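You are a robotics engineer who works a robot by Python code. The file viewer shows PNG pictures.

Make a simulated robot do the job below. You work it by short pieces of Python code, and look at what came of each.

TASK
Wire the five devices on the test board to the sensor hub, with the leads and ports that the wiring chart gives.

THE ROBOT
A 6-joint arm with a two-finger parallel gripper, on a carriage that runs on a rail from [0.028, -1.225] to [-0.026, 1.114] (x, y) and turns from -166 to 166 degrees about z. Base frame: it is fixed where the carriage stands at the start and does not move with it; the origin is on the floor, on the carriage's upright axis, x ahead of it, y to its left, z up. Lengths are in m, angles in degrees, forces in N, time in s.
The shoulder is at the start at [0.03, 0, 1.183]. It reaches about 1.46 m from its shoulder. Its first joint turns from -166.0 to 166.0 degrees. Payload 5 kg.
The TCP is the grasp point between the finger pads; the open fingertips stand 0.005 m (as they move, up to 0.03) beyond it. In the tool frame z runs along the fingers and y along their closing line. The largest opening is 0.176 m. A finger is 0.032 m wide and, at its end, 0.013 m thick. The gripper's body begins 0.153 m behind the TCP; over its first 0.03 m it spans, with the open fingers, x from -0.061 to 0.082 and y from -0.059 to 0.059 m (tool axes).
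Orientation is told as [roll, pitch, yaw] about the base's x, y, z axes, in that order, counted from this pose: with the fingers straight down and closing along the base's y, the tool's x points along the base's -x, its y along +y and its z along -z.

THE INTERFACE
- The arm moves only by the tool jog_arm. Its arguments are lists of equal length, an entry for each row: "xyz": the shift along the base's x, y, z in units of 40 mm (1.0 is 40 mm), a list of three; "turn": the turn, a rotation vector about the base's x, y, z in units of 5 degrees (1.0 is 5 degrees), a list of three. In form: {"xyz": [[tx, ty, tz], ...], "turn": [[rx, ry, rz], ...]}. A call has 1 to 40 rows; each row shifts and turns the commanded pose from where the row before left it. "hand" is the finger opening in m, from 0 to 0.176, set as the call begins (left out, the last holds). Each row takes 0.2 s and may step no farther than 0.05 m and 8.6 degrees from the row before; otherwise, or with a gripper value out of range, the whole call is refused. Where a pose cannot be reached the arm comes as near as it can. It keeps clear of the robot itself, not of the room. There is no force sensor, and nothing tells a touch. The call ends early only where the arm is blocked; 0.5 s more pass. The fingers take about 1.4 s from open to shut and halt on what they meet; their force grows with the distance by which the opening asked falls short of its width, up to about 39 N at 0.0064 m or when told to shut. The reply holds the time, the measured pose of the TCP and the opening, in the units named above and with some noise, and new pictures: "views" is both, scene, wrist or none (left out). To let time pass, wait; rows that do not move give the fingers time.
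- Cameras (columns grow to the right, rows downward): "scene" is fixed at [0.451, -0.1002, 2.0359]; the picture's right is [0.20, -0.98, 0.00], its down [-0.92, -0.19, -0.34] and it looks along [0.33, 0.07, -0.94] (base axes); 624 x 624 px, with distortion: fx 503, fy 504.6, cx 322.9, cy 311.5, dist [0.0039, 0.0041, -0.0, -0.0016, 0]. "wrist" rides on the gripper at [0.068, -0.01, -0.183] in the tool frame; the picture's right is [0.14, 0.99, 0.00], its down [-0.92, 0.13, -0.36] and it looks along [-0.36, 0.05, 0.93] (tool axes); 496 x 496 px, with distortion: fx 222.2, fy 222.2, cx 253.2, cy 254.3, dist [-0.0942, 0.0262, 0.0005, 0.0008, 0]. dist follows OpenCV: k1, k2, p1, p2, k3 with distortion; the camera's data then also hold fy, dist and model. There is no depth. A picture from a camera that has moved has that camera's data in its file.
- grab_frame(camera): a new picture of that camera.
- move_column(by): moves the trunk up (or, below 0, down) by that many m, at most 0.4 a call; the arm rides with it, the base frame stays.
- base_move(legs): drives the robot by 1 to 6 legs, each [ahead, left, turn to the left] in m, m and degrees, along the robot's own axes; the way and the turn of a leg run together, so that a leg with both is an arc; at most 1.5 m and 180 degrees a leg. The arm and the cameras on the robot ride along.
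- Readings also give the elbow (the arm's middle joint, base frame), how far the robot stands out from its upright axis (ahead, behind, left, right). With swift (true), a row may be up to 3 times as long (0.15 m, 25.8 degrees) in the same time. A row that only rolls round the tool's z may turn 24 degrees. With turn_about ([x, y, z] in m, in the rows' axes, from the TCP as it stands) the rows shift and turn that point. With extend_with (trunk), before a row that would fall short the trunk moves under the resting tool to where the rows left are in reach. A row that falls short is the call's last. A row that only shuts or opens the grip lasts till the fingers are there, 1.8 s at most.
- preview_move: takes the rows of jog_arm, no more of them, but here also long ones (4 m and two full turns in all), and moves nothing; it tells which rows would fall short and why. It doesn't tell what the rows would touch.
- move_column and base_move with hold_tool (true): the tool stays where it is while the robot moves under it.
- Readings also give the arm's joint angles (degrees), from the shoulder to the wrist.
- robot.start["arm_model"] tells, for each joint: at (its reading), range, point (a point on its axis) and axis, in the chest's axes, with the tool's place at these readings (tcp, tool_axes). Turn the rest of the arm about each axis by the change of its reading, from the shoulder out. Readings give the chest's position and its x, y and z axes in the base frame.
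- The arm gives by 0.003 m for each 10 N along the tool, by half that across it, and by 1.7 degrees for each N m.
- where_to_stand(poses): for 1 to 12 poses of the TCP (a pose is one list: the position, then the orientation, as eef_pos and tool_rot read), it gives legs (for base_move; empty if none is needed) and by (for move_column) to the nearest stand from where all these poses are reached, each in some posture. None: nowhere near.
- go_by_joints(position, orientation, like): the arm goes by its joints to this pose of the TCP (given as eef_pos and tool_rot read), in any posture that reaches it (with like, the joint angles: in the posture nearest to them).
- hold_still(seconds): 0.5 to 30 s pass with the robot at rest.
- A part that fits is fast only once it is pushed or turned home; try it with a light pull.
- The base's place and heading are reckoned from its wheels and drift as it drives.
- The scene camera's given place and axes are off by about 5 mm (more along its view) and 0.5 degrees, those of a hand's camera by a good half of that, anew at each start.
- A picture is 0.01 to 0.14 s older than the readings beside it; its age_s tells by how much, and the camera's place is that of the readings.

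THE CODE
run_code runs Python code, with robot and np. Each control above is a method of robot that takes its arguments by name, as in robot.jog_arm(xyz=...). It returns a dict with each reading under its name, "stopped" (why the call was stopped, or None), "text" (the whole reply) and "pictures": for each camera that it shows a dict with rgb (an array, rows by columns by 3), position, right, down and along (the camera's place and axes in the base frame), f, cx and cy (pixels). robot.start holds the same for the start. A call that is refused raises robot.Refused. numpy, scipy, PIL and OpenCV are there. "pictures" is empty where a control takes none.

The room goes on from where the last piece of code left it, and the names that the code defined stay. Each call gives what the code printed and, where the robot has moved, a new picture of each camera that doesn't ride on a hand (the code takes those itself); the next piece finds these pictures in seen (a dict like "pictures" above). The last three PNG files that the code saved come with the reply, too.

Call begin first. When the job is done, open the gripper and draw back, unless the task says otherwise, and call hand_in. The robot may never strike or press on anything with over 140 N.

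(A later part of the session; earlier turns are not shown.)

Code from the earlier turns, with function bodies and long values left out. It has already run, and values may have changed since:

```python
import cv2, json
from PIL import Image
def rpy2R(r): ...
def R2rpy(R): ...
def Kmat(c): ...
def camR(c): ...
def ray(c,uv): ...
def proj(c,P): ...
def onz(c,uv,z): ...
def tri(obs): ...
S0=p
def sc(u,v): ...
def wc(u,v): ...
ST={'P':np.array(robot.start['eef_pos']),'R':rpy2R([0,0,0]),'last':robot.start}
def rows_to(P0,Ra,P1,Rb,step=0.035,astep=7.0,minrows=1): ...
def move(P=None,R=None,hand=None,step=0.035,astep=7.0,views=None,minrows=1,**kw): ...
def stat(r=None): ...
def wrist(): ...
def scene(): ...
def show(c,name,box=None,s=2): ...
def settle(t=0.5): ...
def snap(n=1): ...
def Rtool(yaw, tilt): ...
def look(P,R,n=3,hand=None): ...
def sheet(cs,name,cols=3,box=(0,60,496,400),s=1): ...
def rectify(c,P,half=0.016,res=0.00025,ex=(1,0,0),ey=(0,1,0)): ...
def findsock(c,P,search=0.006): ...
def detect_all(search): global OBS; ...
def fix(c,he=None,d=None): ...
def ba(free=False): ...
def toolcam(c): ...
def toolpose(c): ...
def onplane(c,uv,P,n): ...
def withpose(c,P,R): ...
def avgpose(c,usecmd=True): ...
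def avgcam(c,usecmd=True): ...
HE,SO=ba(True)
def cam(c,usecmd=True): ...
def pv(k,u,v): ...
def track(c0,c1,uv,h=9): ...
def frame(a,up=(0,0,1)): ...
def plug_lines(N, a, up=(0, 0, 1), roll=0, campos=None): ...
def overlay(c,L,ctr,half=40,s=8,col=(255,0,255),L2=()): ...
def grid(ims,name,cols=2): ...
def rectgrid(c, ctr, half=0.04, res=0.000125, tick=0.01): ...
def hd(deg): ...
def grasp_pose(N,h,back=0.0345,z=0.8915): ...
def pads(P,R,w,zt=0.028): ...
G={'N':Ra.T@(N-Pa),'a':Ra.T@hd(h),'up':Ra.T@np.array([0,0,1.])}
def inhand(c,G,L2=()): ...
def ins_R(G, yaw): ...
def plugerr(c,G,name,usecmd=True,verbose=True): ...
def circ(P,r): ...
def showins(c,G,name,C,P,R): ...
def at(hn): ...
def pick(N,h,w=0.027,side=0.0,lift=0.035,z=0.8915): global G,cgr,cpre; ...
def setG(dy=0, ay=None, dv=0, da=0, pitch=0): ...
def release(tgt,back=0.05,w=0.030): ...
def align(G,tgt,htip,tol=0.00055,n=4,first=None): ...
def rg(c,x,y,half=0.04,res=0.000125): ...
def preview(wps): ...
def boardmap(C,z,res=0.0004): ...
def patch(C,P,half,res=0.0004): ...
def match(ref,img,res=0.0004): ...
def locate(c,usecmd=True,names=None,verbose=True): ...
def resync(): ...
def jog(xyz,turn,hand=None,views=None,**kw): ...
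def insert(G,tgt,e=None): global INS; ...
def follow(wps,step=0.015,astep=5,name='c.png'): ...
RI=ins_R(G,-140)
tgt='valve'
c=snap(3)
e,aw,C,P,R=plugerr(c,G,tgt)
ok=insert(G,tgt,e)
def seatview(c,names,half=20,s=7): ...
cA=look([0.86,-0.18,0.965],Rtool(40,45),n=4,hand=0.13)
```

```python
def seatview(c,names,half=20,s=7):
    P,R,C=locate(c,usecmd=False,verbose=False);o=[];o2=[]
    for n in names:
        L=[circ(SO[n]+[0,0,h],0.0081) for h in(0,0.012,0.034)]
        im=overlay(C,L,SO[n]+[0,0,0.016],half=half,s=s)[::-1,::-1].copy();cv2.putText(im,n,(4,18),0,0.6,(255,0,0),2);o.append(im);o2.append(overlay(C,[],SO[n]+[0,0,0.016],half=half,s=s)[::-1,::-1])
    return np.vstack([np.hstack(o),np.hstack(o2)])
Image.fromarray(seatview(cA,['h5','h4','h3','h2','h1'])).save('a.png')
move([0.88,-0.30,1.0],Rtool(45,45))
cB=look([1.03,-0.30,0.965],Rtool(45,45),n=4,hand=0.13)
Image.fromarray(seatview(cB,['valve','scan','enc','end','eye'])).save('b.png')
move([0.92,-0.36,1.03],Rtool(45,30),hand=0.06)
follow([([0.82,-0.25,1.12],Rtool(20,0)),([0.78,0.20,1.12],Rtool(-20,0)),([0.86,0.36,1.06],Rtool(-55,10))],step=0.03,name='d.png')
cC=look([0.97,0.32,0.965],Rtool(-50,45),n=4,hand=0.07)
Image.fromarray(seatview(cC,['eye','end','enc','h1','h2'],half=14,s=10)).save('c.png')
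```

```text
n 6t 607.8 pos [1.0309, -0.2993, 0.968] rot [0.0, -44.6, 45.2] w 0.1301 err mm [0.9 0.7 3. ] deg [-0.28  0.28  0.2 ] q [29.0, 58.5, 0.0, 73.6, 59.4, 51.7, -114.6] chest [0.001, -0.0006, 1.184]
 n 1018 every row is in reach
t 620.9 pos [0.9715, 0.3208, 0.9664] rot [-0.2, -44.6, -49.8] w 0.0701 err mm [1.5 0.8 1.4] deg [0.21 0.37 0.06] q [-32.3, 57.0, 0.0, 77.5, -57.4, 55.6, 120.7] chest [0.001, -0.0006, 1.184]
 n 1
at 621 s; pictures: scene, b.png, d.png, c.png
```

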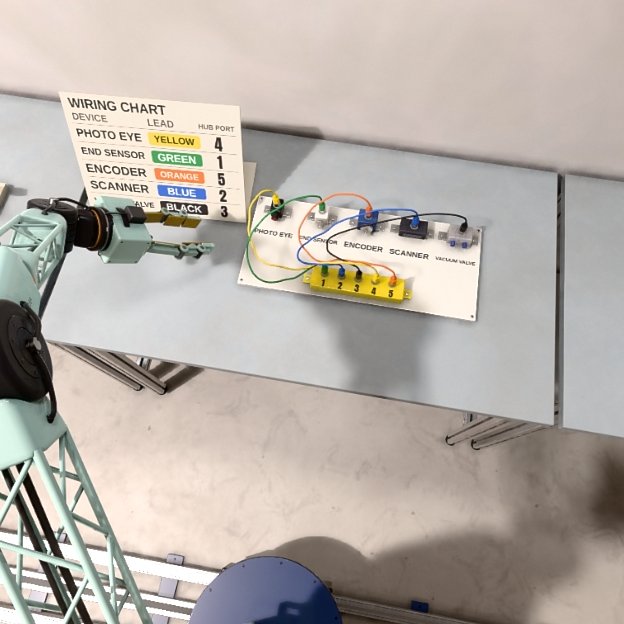

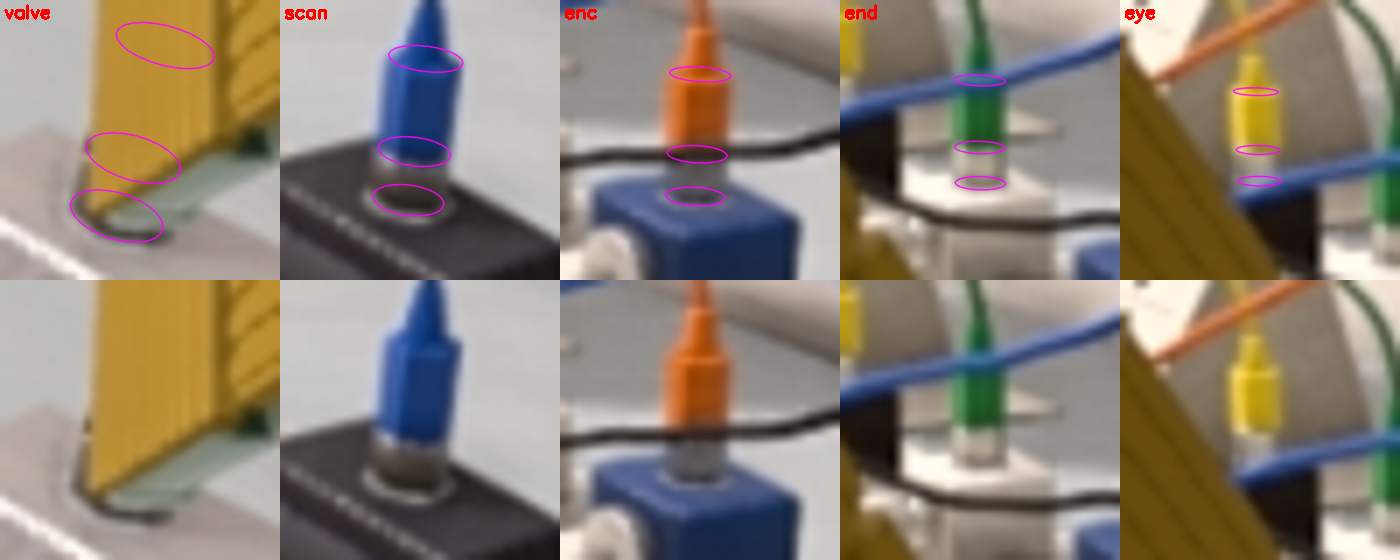

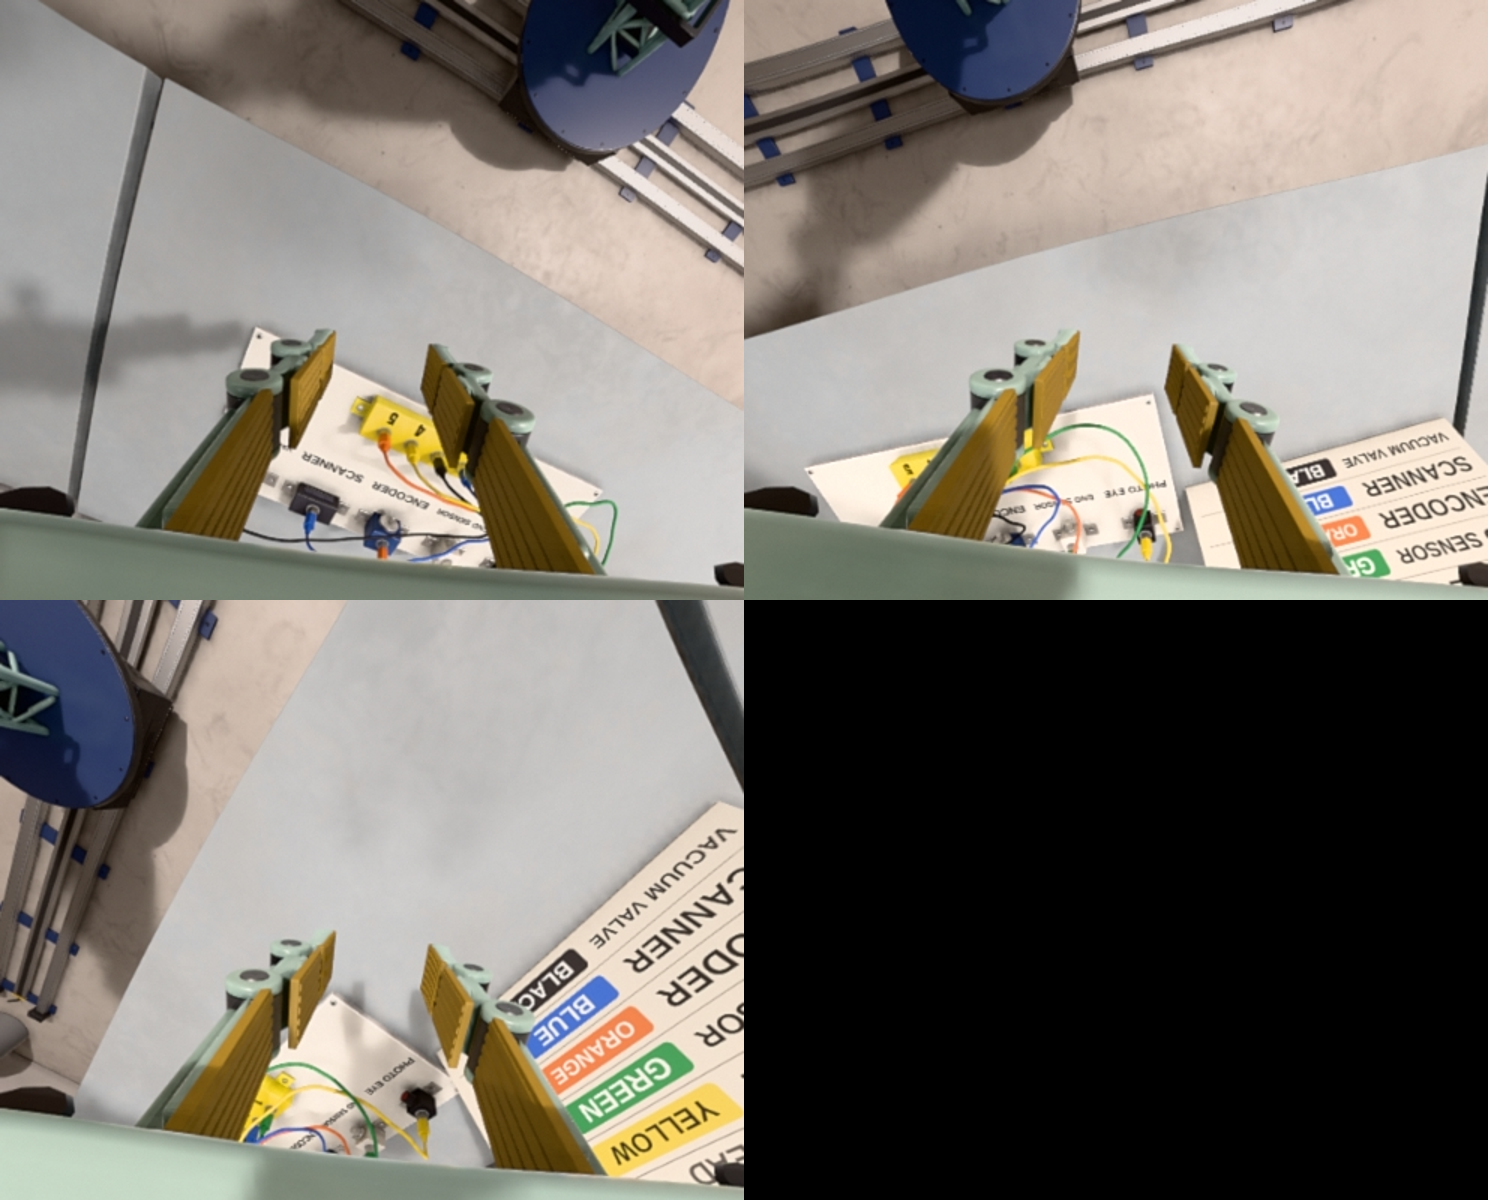

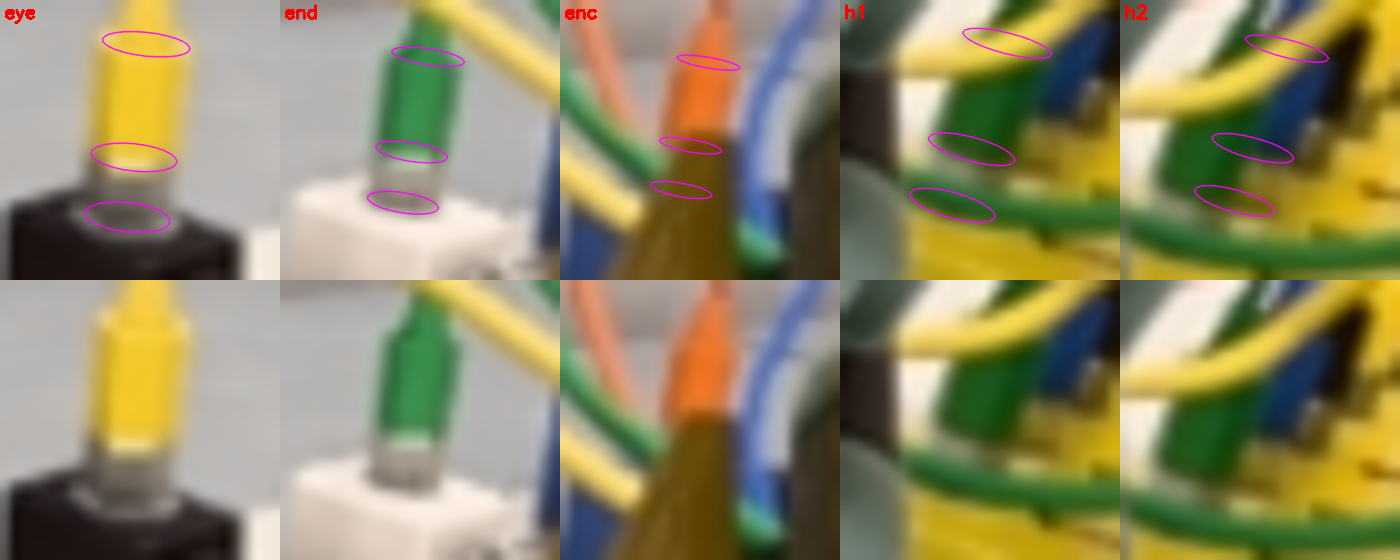

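```python
Image.fromarray(seatview(cA,['h5','h4','h3','h2','h1','valve'],half=18,s=7)).save('a.png')
move([0.88,0.38,1.08],Rtool(-50,15))
follow([([0.72,0.15,1.17],Rtool(-10,0)),([0.58,-0.49,1.18],Rtool(0,0))],step=0.035,name='d.png')
move(hand=0.17,minrows=8);settle(3);stat()
s=scene();show(s,'b.png',(40,70,520,340),3)
d=np.abs(s['rgb'].astype(float)-S0['rgb']).mean(2)
print('chart shift px',(track(S0,s,[[110,105],[218,145],[225,212],[105,202]])-[[110,105],[218,145],[225,212],[105,202]]).round(2).tolist())
print('board shift px',(track(S0,s,[[409,254],[472,316],[391,294]])-[[409,254],[472,316],[391,294]]).round(2).tolist())
```

```text
n 620 every row is in reach
t 635.5 pos [0.5805, -0.4891, 1.1809] rot [0.3, 0.2, 0.5] w 0.1702 err mm [0.5 0.9 0.9] deg [0.3 0.2 0.5] q [41.7, 26.3, 0.0, 98.7, 0.1, 55.3, -42.2] chest [0.001, -0.0006, 1.184]
chart shift px [[-0.0, -0.0], [-0.0, 0.0], [0.0, 0.0], [-0.0, -0.0]]
board shift px [[-0.0, 0.0], [-0.05, 0.25], [0.02, 0.19]]
at 636 s; pictures: scene, a.png, d.png, b.png
```

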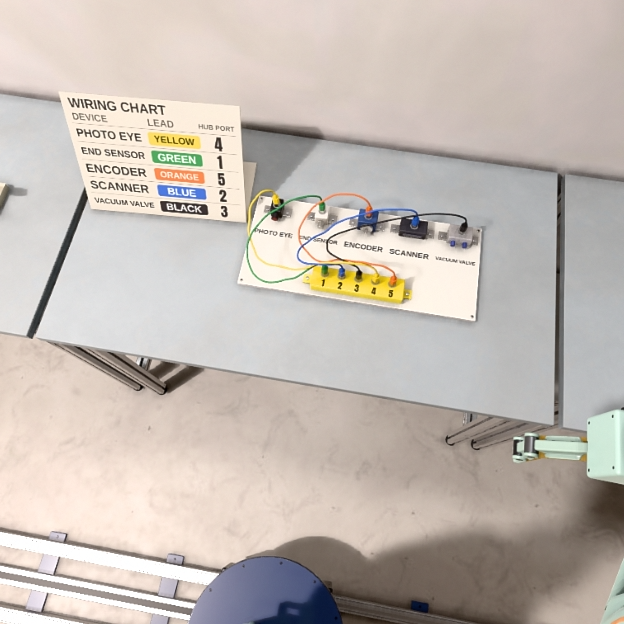

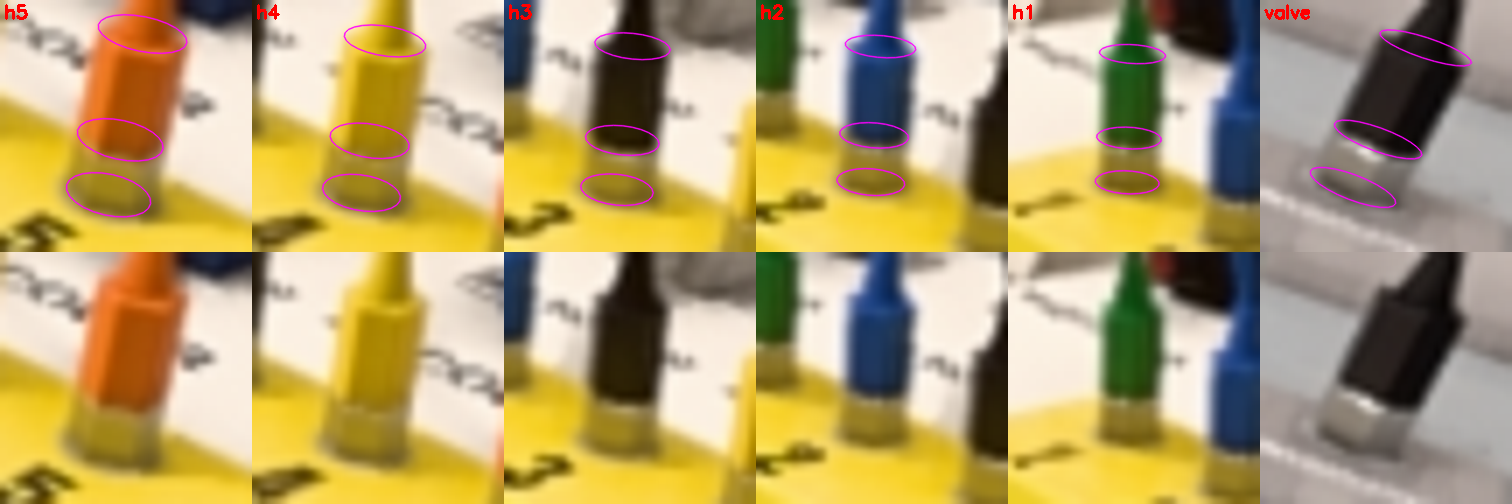

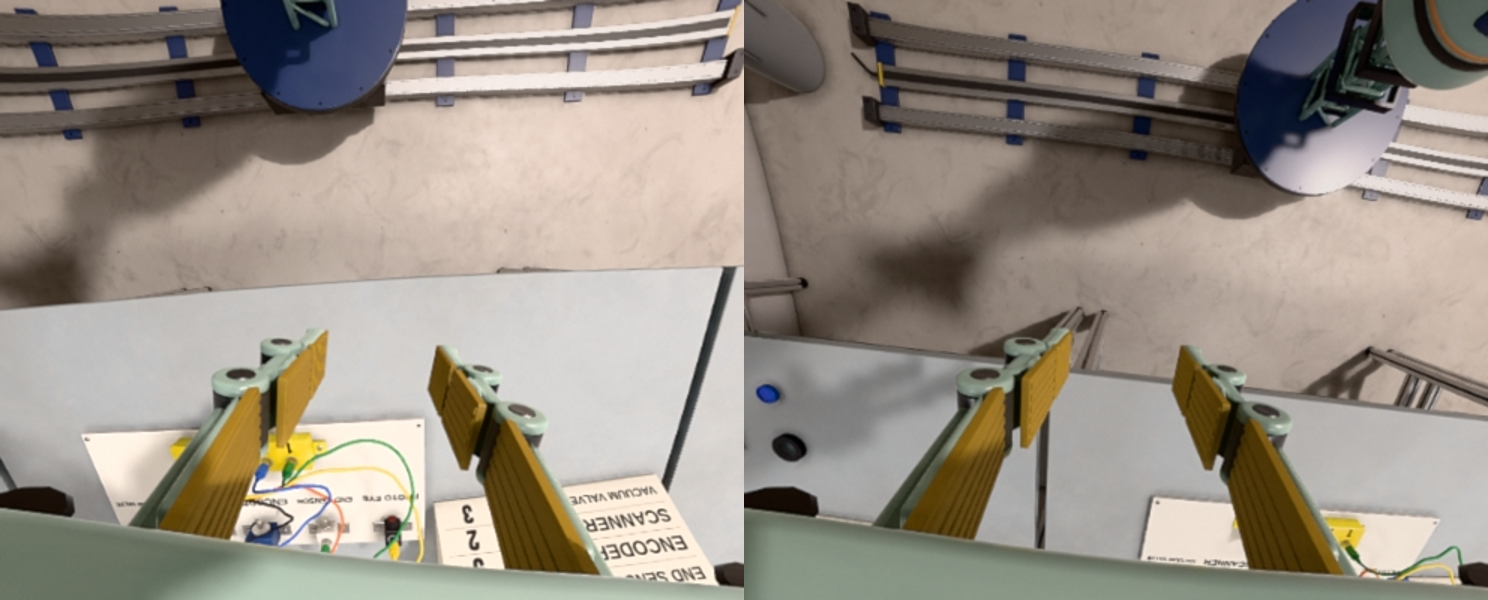

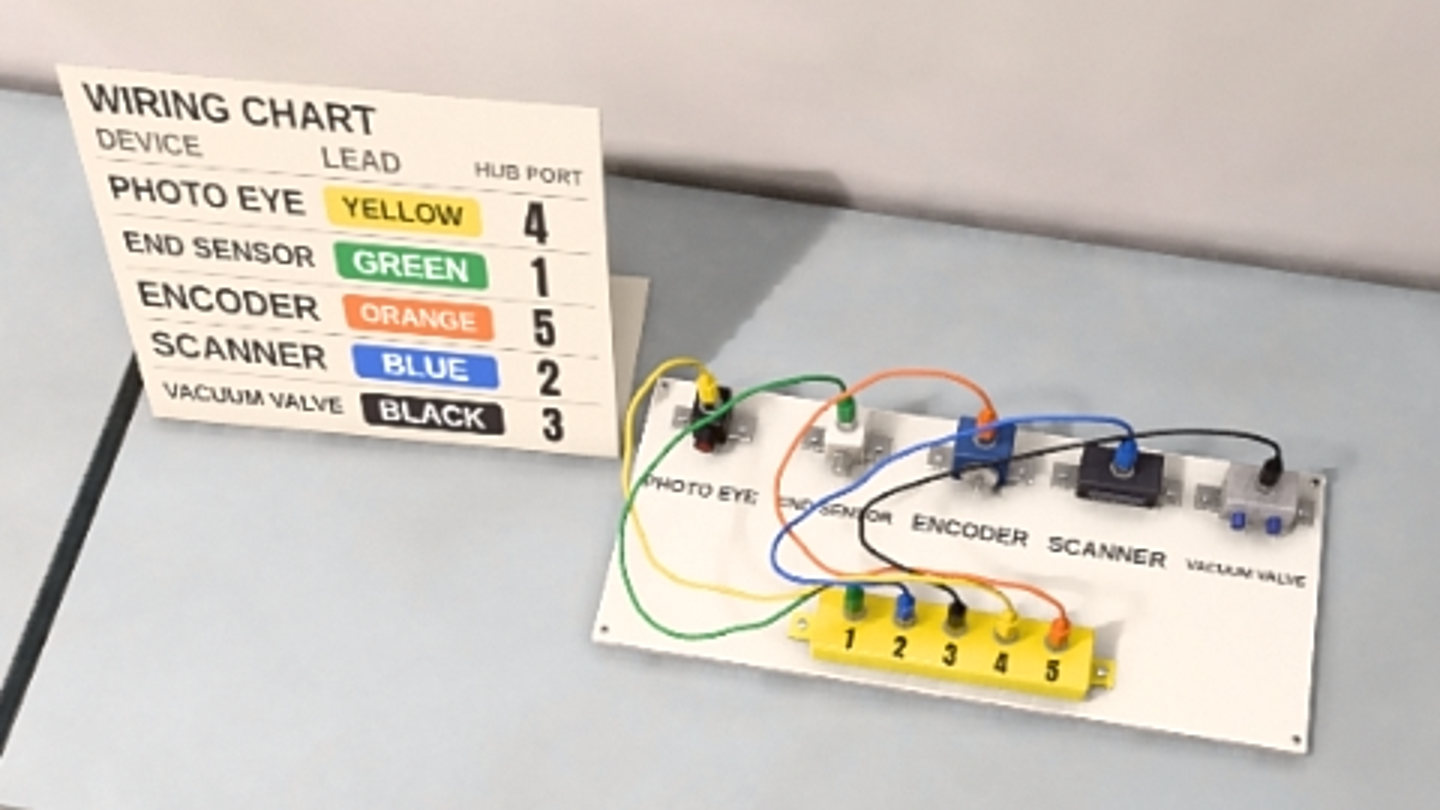

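Request:
hand_in()

```text
Handed in.
```

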